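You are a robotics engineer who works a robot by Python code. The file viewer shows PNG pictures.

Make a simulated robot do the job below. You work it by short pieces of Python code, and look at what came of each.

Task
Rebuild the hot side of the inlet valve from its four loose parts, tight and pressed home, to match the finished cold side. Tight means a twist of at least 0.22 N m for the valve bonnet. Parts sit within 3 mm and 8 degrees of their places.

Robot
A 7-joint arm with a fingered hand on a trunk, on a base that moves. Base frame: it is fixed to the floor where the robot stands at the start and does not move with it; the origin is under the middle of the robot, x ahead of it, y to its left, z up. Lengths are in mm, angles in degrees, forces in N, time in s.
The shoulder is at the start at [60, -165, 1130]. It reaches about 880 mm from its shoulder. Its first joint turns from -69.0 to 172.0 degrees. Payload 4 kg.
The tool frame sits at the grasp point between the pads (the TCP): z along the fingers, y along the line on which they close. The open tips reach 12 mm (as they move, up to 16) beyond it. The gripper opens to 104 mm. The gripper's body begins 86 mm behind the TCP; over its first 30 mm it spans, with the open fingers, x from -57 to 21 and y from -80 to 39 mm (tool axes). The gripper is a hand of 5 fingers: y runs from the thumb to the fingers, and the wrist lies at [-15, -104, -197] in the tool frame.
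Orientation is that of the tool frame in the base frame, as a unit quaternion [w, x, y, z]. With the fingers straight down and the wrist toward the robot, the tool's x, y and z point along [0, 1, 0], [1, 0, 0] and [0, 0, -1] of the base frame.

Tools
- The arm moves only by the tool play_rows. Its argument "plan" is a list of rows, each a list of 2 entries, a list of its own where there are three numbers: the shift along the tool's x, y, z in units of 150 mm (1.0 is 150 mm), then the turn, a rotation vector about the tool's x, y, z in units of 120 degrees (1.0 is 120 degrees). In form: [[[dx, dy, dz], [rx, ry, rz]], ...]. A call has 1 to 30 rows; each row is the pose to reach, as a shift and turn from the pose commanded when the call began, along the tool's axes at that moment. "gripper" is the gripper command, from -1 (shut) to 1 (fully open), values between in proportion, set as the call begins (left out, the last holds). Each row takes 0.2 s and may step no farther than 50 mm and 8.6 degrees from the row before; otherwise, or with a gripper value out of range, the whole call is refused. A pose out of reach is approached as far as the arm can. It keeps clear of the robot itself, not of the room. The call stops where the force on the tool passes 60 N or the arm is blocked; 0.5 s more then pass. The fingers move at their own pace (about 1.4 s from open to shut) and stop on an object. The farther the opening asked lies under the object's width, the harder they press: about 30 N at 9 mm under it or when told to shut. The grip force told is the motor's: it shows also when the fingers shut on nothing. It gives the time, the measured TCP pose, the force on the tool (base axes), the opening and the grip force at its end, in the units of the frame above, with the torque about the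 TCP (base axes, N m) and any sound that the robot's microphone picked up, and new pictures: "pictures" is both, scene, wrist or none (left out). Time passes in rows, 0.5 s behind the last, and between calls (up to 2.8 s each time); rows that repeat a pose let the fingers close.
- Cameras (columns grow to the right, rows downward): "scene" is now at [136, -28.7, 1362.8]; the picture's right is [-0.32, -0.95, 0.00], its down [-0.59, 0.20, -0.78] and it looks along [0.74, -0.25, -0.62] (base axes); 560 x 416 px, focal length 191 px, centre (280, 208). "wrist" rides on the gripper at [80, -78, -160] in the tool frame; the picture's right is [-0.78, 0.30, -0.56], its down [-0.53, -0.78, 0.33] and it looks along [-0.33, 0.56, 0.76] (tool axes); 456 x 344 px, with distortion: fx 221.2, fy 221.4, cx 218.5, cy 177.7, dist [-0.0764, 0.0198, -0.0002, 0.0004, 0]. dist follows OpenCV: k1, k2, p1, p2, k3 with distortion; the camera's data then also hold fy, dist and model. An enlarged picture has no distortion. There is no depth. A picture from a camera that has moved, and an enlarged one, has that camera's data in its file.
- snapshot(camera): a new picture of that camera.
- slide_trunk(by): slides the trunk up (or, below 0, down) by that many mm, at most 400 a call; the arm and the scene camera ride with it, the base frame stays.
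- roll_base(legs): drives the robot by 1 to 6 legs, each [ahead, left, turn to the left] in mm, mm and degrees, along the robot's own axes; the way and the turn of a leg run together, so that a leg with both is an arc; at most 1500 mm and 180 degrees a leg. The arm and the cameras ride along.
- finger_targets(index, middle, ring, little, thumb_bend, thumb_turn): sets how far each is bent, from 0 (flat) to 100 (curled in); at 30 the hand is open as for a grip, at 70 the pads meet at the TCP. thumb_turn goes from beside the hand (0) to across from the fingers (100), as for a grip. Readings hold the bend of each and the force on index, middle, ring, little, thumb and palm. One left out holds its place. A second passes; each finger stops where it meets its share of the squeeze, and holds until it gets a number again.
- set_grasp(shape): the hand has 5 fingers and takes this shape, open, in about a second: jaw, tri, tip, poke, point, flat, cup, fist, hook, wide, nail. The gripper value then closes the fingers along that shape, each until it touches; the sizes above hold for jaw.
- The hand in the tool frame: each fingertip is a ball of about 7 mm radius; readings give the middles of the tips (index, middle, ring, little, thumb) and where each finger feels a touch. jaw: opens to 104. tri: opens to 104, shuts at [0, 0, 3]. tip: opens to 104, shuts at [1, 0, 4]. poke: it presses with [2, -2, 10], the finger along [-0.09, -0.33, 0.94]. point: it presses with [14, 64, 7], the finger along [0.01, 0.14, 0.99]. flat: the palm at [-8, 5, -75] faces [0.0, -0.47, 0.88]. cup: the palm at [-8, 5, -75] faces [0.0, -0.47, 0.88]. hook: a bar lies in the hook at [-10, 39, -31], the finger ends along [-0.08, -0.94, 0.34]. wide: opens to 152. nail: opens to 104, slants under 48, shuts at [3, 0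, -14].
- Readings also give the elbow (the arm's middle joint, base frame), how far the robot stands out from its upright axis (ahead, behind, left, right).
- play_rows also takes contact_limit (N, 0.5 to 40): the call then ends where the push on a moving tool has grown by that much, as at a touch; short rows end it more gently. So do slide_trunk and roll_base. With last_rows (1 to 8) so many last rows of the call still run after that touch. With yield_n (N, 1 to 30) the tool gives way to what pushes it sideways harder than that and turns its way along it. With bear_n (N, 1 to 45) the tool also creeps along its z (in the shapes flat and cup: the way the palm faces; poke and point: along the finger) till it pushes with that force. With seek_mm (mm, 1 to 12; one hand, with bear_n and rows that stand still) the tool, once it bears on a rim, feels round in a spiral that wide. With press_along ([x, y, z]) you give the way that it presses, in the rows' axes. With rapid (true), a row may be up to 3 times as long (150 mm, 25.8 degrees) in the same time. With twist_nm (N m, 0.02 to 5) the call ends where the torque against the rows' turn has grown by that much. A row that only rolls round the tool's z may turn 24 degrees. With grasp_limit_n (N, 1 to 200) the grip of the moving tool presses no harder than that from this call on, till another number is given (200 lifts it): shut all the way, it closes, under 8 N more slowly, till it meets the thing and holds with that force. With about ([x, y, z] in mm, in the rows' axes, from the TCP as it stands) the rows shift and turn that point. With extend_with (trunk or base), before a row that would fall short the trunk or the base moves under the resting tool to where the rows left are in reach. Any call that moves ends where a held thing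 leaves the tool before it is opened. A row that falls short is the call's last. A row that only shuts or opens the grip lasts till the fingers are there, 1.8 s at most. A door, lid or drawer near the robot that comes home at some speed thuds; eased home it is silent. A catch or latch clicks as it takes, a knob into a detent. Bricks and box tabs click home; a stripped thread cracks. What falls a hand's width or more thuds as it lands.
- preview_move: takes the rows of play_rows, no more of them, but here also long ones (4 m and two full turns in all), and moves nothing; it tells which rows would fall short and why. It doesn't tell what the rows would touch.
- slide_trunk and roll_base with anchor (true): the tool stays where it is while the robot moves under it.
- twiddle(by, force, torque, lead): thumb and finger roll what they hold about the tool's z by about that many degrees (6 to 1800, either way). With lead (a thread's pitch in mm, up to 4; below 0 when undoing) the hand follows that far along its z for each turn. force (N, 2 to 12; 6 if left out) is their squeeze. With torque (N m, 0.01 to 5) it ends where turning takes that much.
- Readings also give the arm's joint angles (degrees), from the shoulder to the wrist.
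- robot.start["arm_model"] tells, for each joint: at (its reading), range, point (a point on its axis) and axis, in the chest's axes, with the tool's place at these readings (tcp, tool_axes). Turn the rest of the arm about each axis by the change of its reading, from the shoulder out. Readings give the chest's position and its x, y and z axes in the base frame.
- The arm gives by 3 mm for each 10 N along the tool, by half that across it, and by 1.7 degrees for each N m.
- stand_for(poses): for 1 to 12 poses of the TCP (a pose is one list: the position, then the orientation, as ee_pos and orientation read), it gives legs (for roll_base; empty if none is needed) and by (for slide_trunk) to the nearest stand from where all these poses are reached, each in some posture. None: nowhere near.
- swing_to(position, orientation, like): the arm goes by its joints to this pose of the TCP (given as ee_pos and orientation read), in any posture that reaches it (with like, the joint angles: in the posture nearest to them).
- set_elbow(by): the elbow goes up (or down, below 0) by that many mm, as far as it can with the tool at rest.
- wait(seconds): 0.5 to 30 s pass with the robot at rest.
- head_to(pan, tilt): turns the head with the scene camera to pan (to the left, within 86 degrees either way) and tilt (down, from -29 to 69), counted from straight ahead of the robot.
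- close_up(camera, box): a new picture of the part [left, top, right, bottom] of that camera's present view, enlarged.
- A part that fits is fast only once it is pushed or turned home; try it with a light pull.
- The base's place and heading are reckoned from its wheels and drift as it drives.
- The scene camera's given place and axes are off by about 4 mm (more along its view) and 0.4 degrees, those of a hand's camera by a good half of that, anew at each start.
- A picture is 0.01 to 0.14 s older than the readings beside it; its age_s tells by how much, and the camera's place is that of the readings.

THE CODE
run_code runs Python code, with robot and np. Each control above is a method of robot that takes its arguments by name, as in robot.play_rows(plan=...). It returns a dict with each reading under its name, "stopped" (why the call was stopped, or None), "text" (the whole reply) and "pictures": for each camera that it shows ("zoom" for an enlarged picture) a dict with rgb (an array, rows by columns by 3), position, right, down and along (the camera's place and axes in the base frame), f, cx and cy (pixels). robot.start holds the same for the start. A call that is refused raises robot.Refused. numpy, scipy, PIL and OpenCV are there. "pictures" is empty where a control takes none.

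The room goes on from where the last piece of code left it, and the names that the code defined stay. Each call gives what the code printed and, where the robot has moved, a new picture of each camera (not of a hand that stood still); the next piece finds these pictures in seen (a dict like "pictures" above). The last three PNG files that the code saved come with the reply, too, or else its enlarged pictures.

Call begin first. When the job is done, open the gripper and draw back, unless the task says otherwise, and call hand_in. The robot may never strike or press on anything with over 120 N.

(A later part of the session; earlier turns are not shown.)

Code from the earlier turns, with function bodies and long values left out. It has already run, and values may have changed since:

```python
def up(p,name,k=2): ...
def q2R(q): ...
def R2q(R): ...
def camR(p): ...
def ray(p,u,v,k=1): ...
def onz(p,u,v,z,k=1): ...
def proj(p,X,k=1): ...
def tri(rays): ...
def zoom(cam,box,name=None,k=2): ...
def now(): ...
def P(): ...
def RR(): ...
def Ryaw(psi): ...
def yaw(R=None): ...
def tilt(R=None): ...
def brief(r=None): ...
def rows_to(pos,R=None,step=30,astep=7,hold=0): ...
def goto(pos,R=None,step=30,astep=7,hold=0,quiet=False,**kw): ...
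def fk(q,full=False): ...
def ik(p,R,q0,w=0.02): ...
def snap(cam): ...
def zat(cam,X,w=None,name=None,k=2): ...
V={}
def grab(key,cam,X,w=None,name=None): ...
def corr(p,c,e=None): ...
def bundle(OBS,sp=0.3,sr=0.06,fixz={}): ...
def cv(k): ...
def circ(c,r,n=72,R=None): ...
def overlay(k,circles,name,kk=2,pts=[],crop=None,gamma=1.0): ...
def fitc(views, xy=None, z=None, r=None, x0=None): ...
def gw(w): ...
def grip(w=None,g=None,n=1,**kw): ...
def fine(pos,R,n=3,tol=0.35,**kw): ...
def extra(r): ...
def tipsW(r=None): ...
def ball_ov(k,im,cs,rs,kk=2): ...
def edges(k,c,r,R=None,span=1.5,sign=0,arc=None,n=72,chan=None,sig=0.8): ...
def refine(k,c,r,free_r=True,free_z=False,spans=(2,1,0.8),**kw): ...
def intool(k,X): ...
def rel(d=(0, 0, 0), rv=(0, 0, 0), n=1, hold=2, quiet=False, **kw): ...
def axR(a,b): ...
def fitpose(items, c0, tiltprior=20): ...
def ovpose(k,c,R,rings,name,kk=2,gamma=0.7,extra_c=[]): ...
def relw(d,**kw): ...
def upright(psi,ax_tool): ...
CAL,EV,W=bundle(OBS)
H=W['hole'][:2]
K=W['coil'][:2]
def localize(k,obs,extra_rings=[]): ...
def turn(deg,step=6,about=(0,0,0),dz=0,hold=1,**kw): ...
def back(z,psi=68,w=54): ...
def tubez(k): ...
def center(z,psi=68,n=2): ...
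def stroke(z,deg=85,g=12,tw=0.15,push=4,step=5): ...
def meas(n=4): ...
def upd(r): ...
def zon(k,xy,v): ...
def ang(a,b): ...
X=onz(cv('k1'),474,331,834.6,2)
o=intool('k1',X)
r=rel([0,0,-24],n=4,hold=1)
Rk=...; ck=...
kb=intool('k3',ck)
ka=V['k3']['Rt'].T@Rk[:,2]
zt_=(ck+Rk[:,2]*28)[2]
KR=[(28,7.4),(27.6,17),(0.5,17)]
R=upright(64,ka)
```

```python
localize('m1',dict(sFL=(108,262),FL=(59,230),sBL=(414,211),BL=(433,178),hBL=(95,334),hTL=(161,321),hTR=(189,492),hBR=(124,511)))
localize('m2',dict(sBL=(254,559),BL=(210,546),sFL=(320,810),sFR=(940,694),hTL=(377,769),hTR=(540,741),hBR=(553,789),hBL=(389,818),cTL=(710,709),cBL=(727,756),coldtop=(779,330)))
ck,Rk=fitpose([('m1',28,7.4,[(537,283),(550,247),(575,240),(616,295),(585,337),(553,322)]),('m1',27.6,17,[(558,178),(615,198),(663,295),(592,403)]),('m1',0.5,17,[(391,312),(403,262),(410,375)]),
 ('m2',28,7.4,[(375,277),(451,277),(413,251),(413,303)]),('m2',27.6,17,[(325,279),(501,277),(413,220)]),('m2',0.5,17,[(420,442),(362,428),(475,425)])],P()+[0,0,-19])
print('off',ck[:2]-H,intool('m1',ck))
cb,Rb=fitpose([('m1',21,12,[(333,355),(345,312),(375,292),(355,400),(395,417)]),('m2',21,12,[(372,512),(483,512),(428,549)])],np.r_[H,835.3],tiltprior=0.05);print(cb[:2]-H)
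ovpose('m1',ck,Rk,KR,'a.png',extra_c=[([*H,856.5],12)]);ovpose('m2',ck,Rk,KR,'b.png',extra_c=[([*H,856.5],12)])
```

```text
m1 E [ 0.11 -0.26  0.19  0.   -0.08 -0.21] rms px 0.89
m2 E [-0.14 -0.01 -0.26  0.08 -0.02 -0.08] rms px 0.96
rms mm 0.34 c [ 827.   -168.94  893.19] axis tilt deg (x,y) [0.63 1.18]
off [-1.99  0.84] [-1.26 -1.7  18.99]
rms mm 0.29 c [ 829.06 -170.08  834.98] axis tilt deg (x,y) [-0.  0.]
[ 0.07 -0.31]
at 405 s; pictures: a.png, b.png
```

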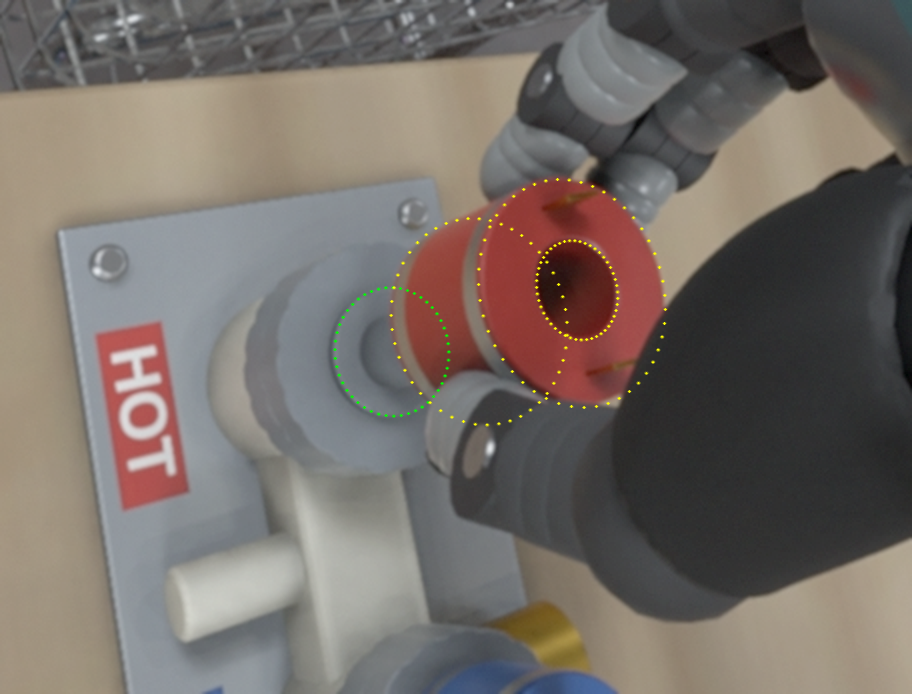

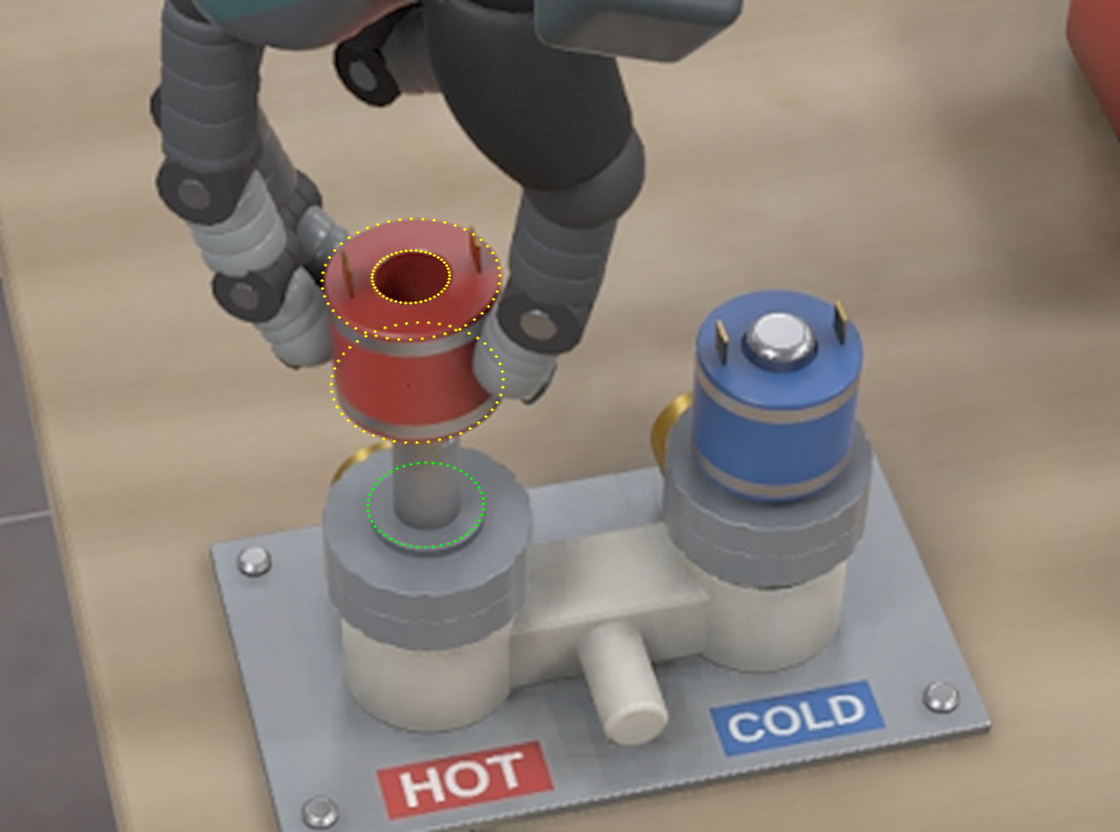

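```python
a=Rk[:,2];v=np.cross(a,[0,0,1.]);rv=np.degrees(v)*0.8+[0,0,0.6]
r=rel(RR().T@np.array([1.9,-1.1,-2]),RR().T@rv,n=2,hold=2,about=intool('m1',ck).tolist())
r=relw([0,0,-14],n=14,hold=1,contact_limit=4)
r=now();brief();print(r['mean force'])
grab('m3','wrist',[*H,880],w=160,name='a.png');grab('m4','scene',[835,-195,875],w=66,name='b.png');
```

```text
t 406.2 pos [829.4, -168.5, 909.0] yaw 64.9 tilt [ 1.03 -1.17] F [0.6, 0.1, -0.6] M [-0.01, 0.01, 0.0] w 24.1 g 14.2 ff [7.2, 6.9, 0.1, 0.1, 13.6, 0.0] stop None
t 409.6 pos [828.3, -168.3, 896.1] yaw 64.8 tilt [ 0.94 -1.03] F [1.3, 2.5, 0.3] M [0.05, -0.01, 0.01] w 24.8 g 14.2 ff [7.9, 8.3, 0.0, 0.0, 12.6, 0.1] stop None
t 410.1 pos [828.3, -168.3, 896.0] yaw 64.8 tilt [ 0.94 -1.03] F [1.1, 2.2, 0.5] M [0.05, 0.02, -0.02] w 24.9 g 14.3 ff [8.0, 8.0, 0.0, 0.0, 12.5, 0.0] stop None
[0.88, 2.54, 0.35]
at 410 s; pictures: scene, wrist, a.png, b.png
```

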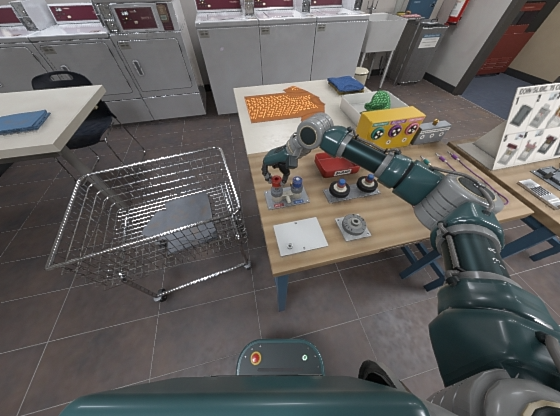

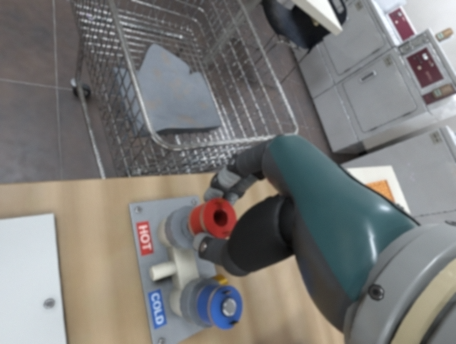

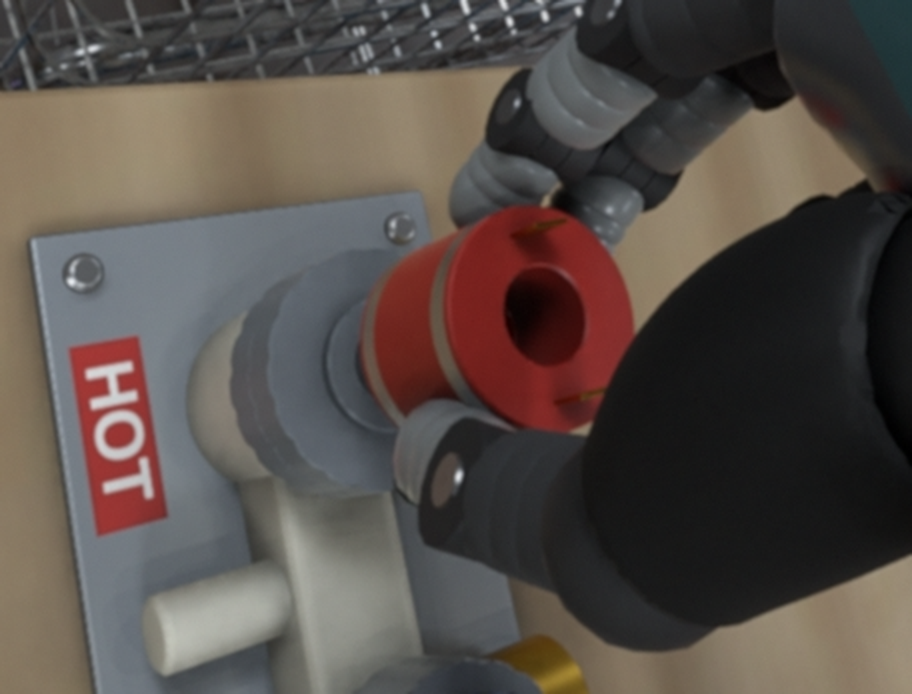

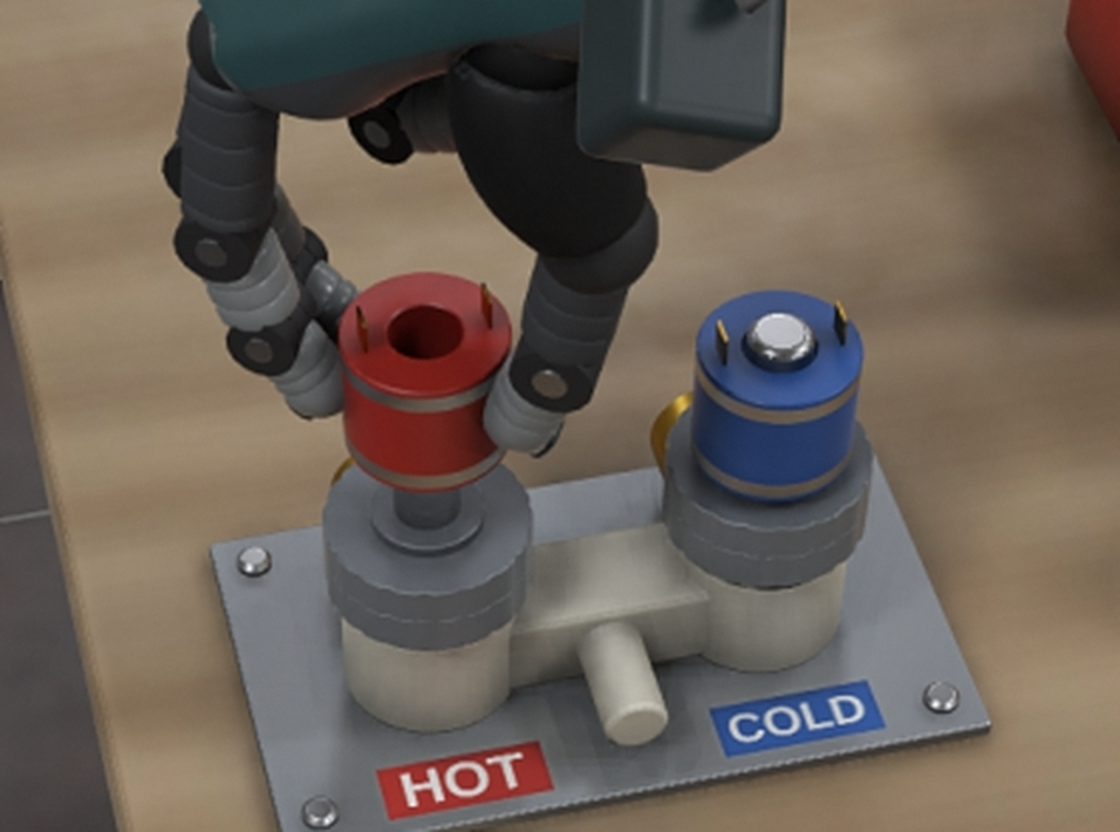

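```python
relw([0.3,0.9,-1],n=1,hold=1)
r=relw([0,0,-24],n=24,hold=0,contact_limit=6)
r=now();brief();print(r['mean force'])
grab('m5','wrist',[*H,870],w=160,name='a.png');grab('m6','scene',[835,-205,860],w=56,name='b.png');
```

```text
t 410.6 pos [828.8, -167.5, 893.8] yaw 64.9 tilt [ 0.92 -1.14] F [0.9, 0.1, 0.2] M [0.01, -0.02, -0.06] w 24.9 g 14.0 ff [7.3, 7.2, 0.1, 0.1, 13.4, 0.0] stop None
  >> ['heard: snap']
t 415.7 pos [829.2, -167.4, 873.7] yaw 64.9 tilt [ 1.06 -1.06] F [1.5, -1.1, 4.2] M [0.0, -0.01, 0.01] w 25.5 g 13.4 ff [6.9, 7.7, 0.0, 0.1, 14.5, 0.0] stop None
t 416.2 pos [829.2, -167.3, 873.7] yaw 64.9 tilt [ 1.06 -1.06] F [1.7, -2.0, 5.6] M [0.04, -0.03, 0.0] w 25.6 g 14.4 ff [6.8, 7.6, 0.0, 0.0, 14.5, 0.1] stop None
[1.31, -1.15, 4.83]
at 416 s; pictures: scene, wrist, a.png, b.png
```

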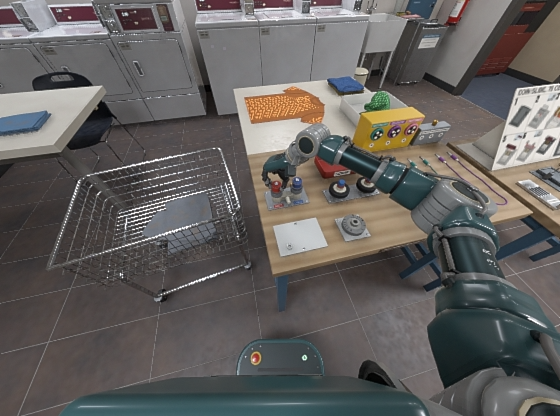

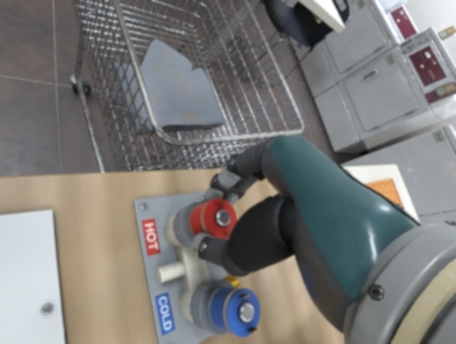

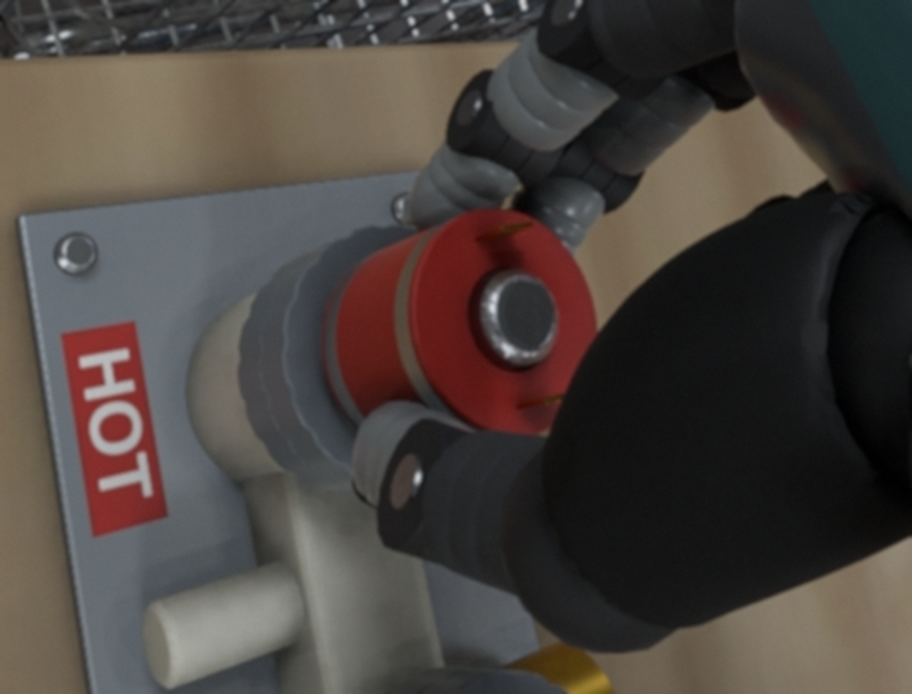

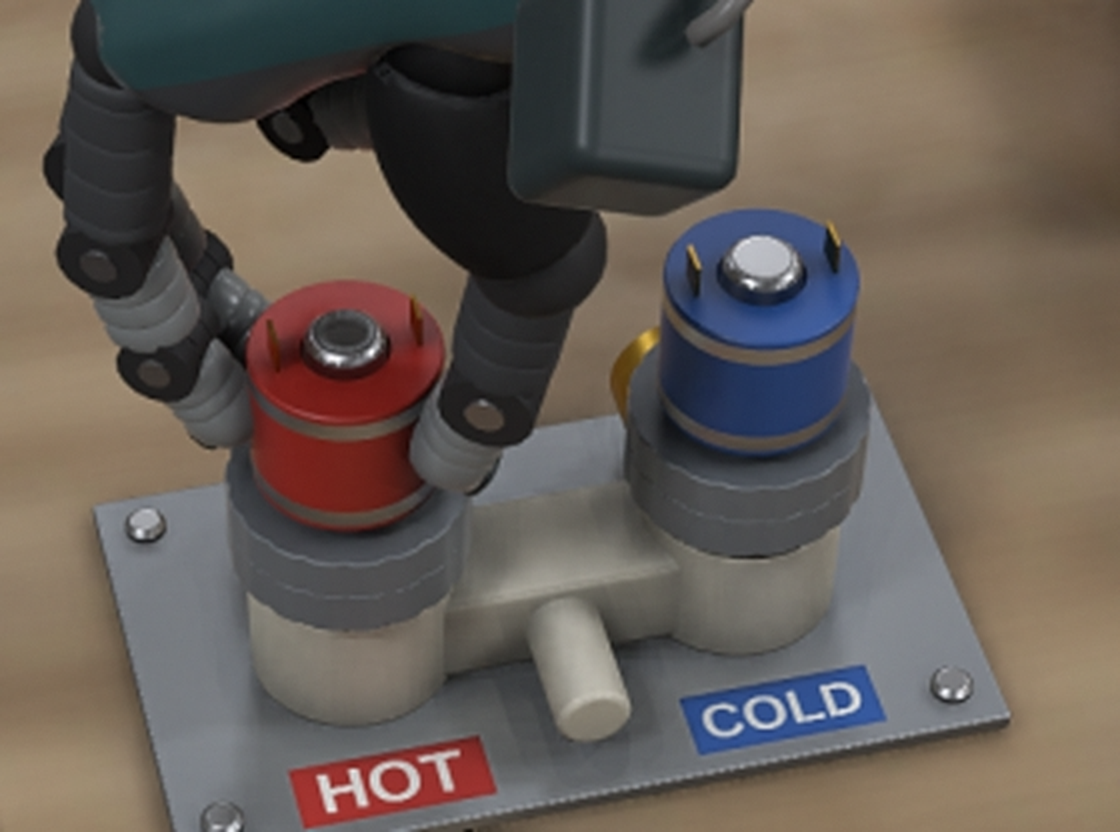

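```python
r=rel([0,0,0],n=12,hold=0,bear_n=12);print(r.get('mean force'))
grab('m7','scene',[835,-205,860],w=56,name='a.png')
for i in range(14):
    relw([0,0,0.7],n=1,hold=2,quiet=True);r=now();print(r['ee_pos'],r['mean force'])
    if r['mean force'][2]<-1.8: break
grab('m8','scene',[835,-205,860],w=56,name='b.png')
r=rel([0,0,0],n=15,hold=0,bear_n=10);print(r.get('mean force'))
```

```text
t 418.8 pos [829.4, -166.1, 873.4] yaw 64.8 tilt [ 1.3 -1. ] F [-2.1, -2.7, 11.7] M [-0.01, -0.02, 0.04] w 24.9 g 14.5 ff [6.9, 7.2, 0.1, 0.0, 16.8, 0.0] stop None
[-1.11, -2.33, 10.66]
[829.4, -166.1, 873.5] [-1.6, -2.72, 11.42]
[829.1, -166.1, 873.7] [-0.85, -2.2, 9.82]
[829.1, -166.3, 873.6] [-1.49, -0.32, 7.57]
[829.1, -166.3, 873.6] [-1.21, -0.92, 7.77]
[829.1, -166.2, 873.7] [-1.04, -1.67, 6.19]
[829.1, -166.1, 873.8] [-0.73, -1.56, 5.22]
[829.1, -166.1, 873.8] [-0.61, -2.08, 4.94]
[828.2, -167.1, 872.6] [-0.73, -1.78, 3.25]
[828.4, -167.2, 872.6] [0.03, -1.24, 3.57]
[828.4, -167.2, 872.8] [0.16, -1.03, 1.74]
[828.4, -167.4, 873.1] [-0.15, -0.88, -0.25]
[828.6, -167.0, 874.6] [0.5, -1.09, -1.36]
[828.7, -167.2, 874.9] [0.19, -0.75, -3.15]
t 438.2 pos [829.3, -166.9, 872.6] yaw 64.9 tilt [ 1.3  -0.99] F [-2.1, -2.1, 10.7] M [-0.01, 0.01, 0.06] w 26.7 g 13.7 ff [7.4, 7.4, 0.0, 0.0, 16.4, 0.0] stop None
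[-2.05, -2.3, 8.5]
at 438 s; pictures: scene, wrist, a.png, b.png
```

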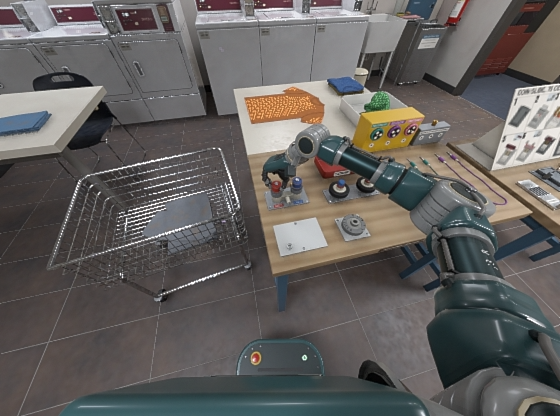

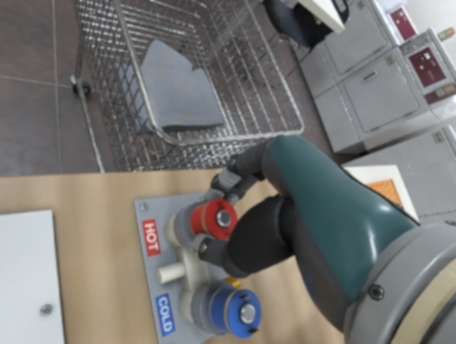

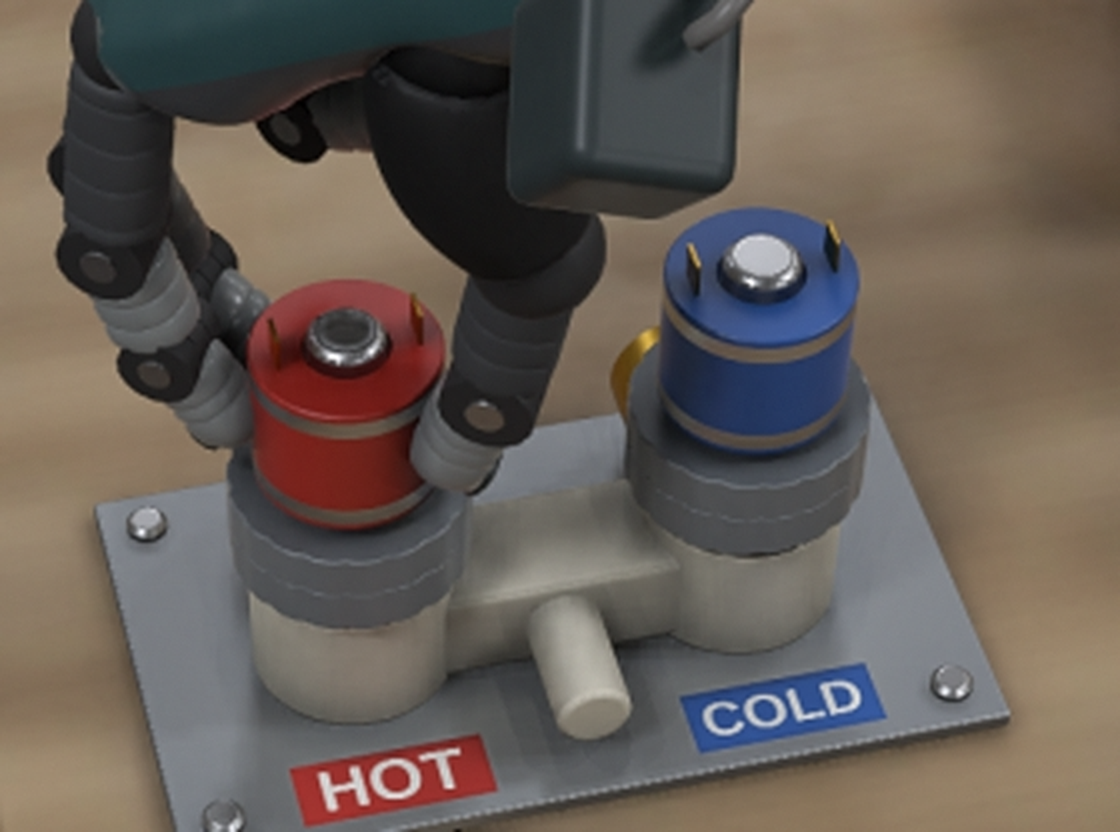

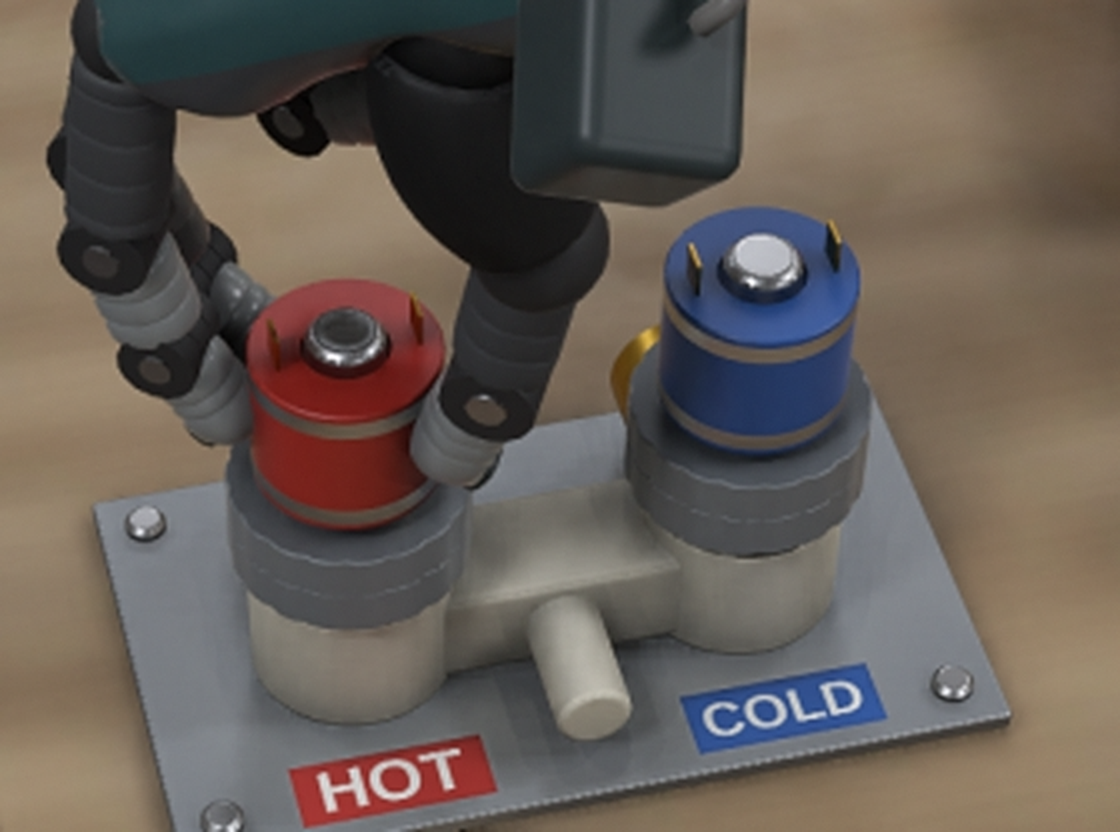

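```python
r=rel([0,0,0],n=15,hold=0,bear_n=2)
r=grip(50)
goto([H[0],H[1],945],Ryaw(64),step=10,hold=1)
grip(g=1)
goto([835,-200,950],Ryaw(-10),hold=3);now()
grab('z1','wrist',[835,-200,860],w=170,name='a.png')
goto([760,-330,1020],Ryaw(50),hold=2)
grab('z2','scene',[835,-205,860],w=56,name='b.png');grab('z3','scene',[760,-330,830],w=200,name='c.png');
```

```text
t 441.4 pos [829.4, -167.1, 873.8] yaw 64.9 tilt [ 0.81 -1.12] F [-0.5, -0.7, 0.5] M [0.02, -0.04, 0.02] w 26.0 g 13.7 ff [5.9, 8.0, 0.0, 0.0, 14.1, 0.0] stop None
t 443.1 pos [827.8, -166.7, 873.7] yaw 64.9 tilt [ 0.81 -1.12] F [0.5, -0.7, -0.5] M [0.0, 0.0, -0.01] w 49.5 g 0.0 ff [0.0, 0.0, 0.0, 0.0, 0.1, 0.0] stop None
   tips [8.5, 31.1, 4.2] [0.1, -33.0, 2.7]
t 445.2 pos [828.2, -169.4, 944.7] yaw 64.1 tilt [-0.09  0.14] F [0.0, 0.7, 0.5] M [-0.04, 0.02, -0.02] w 49.5 g 0.1 ff [0.0, 0.1, 0.0, 0.0, 0.0, 0.0] stop None
t 446.2 pos [828.3, -169.3, 944.6] yaw 64.1 tilt [-0.09  0.14] F [0.1, -0.5, 0.9] M [0.01, 0.03, 0.0] w 98.2 g 0.0 ff [0.0, 0.0, 0.0, 0.0, 0.0, 0.0] stop None
   tips [8.8, 57.5, 2.8] [-0.4, -59.5, 2.1]
t 449.1 pos [836.4, -200.5, 949.1] yaw -10.3 tilt [ 0.06 -0.25] F [0.4, 0.2, -0.5] M [-0.02, -0.01, -0.01] w 98.1 g 0.1 ff [0.0, 0.0, 0.0, 0.1, 0.1, 0.1] stop None
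t 452.0 pos [761.2, -330.5, 1021.3] yaw 50.0 tilt [0.12 0.32] F [0.0, -0.4, -1.1] M [-0.01, 0.01, -0.01] w 98.5 g 0.1 ff [0.0, 0.1, 0.0, 0.0, 0.1, 0.0] stop None
at 452 s; pictures: scene, wrist, a.png, b.png, c.png
```

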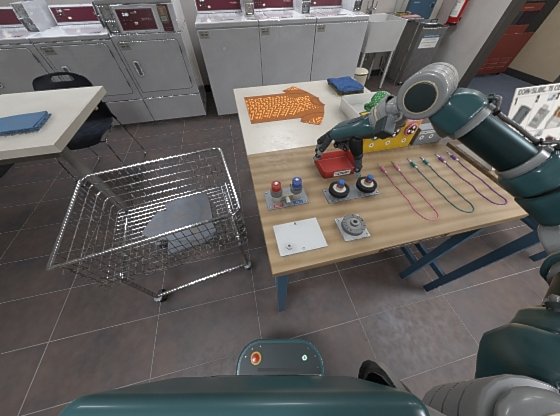

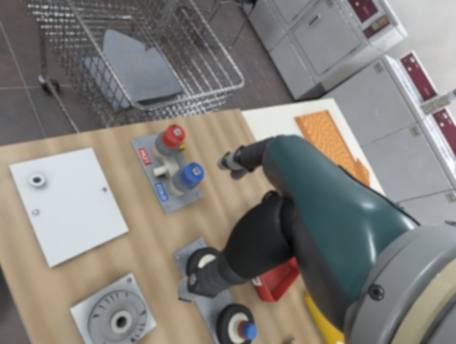

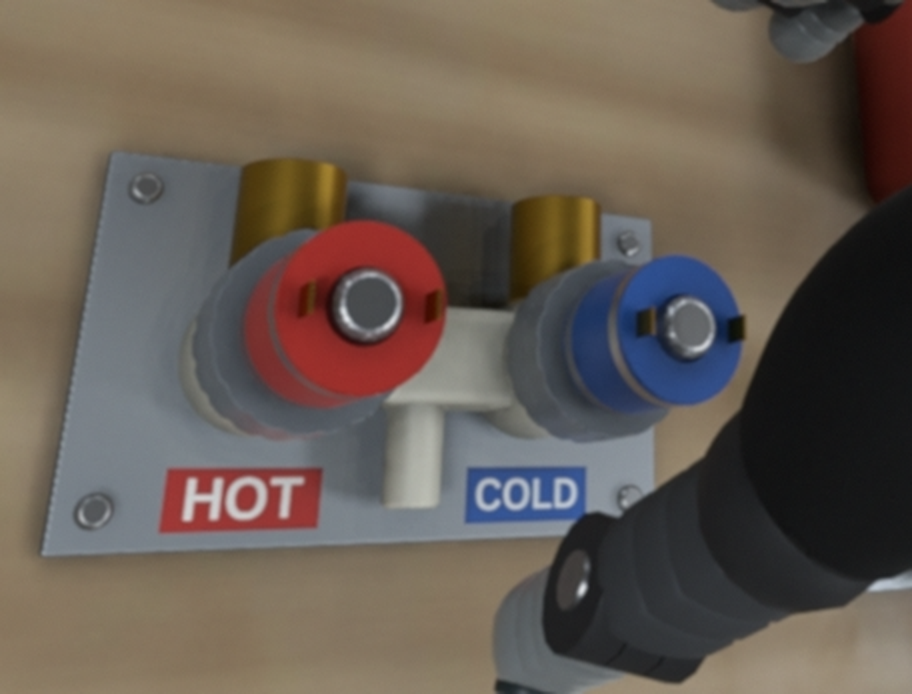

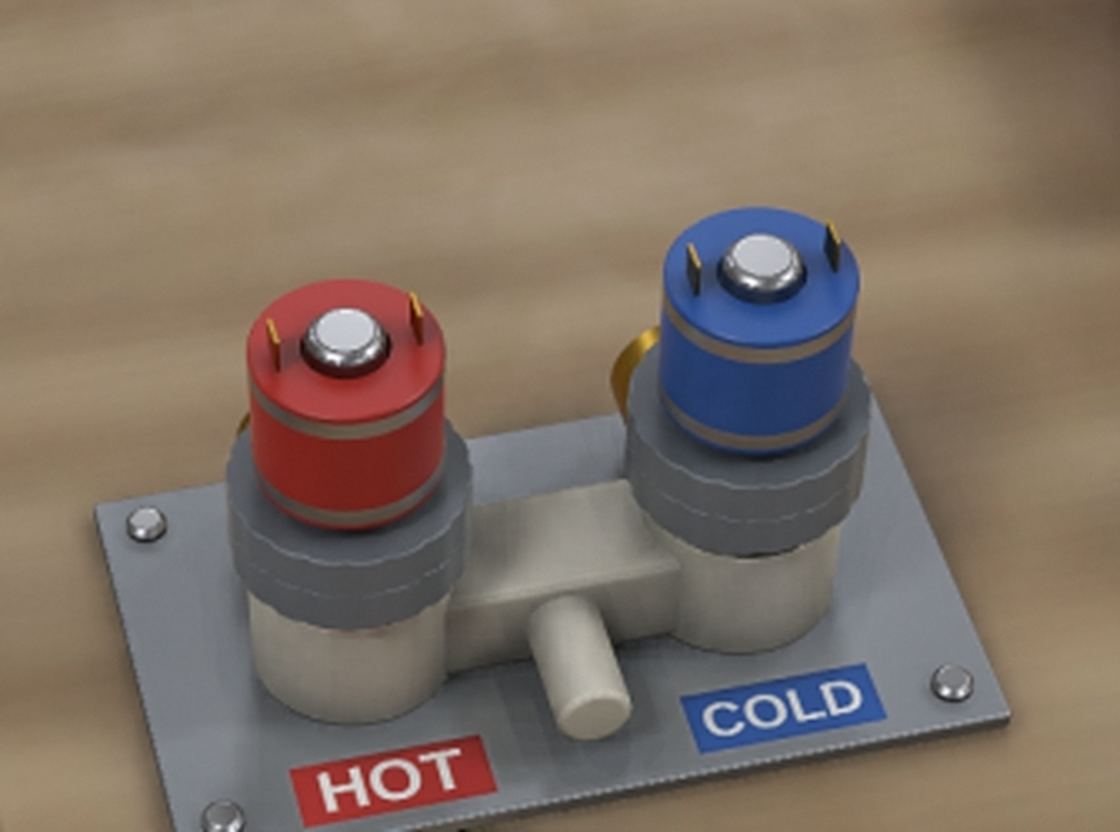

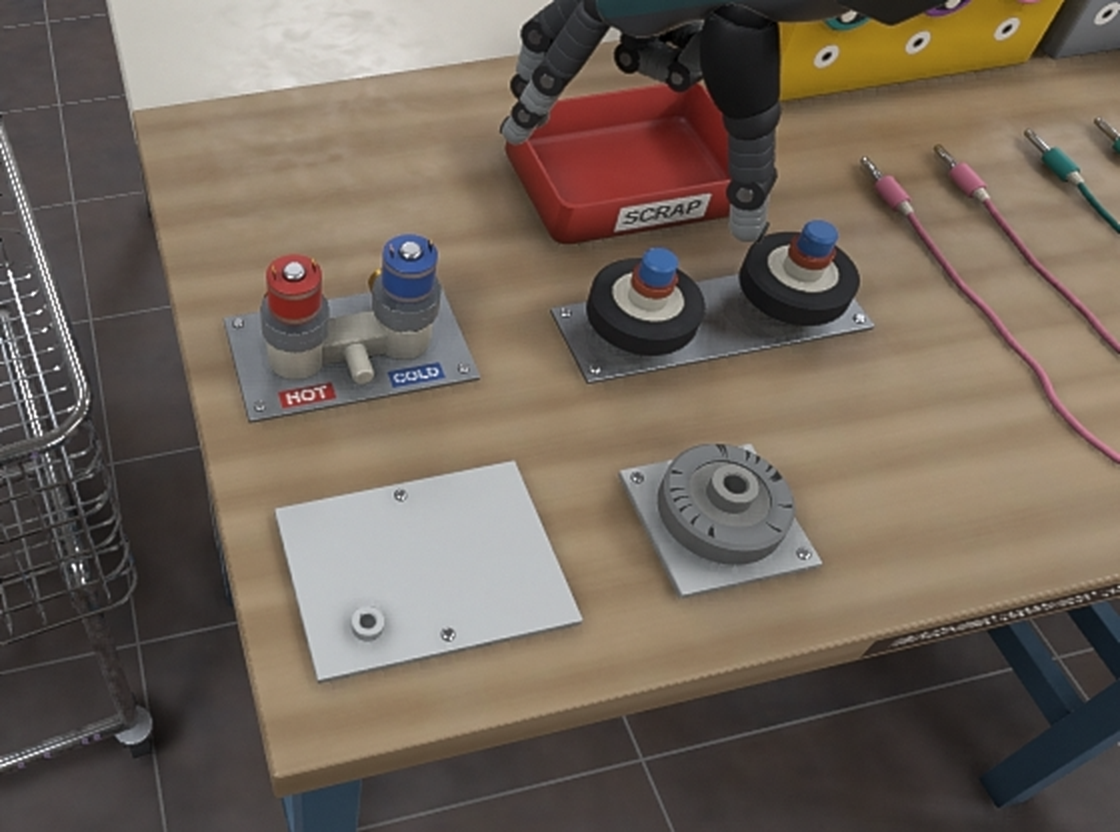

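```python
localize('z2',dict(sBL=(146,522),BL=(95,505),sFR=(952,681),hTL=(291,768),hTR=(482,735),hBR=(496,791),hBL=(305,825),cTL=(681,695),cBL=(700,751)))
localize('z1',dict(sBL=(146,186),BL=(112,153),sFL=(94,510),FL=(43,554),hTL=(168,468),hTR=(323,467),hBR=(318,527),hBL=(160,533),cTL=(467,467),cBL=(465,523)))
for n,a,b in [('hot tube',(368,302),(347,326)),('cold tube',(689,326),(762,254))]: print(n,tri([ray(cv('z1'),*a,2),ray(cv('z2'),*b,2)]))
print('red top',fitc({'z2':[(248,352),(445,350),(346,279),(346,421)]},H,x0=[0,0,884,17]))
print('blue top',fitc({'z2':[(664,277),(860,278),(762,207),(762,343)]},W['coldtop'][:2],x0=[0,0,884,17]))
print('red',ang(onz(cv('z2'),277,362,884.3,2),onz(cv('z2'),420,336,884.3,2)),'blue',ang(onz(cv('z2'),696,287,884.3,2),onz(cv('z2'),833,263,884.3,2)))
```

```text
z2 E [-0.26  0.11 -0.02  0.03  0.01 -0.03] rms px 0.93
z1 E [ 0.09 -0.13 -0.19 -0.02 -0.05 -0.02] rms px 0.68
hot tube (array([ 829.22, -169.91,  888.13]), [0.6693173061719185, 0.6693173061720658])
cold tube (array([ 845.3 , -241.71,  888.29]), [0.4916346671435301, 0.49163466714367776])
red top (array([ 828.99, -169.77,  883.34,   16.93]), 0.39)
blue top (array([ 845.68, -242.2 ,  883.7 ,   16.92]), 0.11)
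red (103.4, 25.1, array([ 828.01, -170.7 ,  884.3 ])) blue (102.9, 24.7, array([ 844.78, -242.73,  884.3 ]))
at 452 s; pictures: none, as the robot has not moved
```

Request:
hand_in()

```text
Handed in.
```

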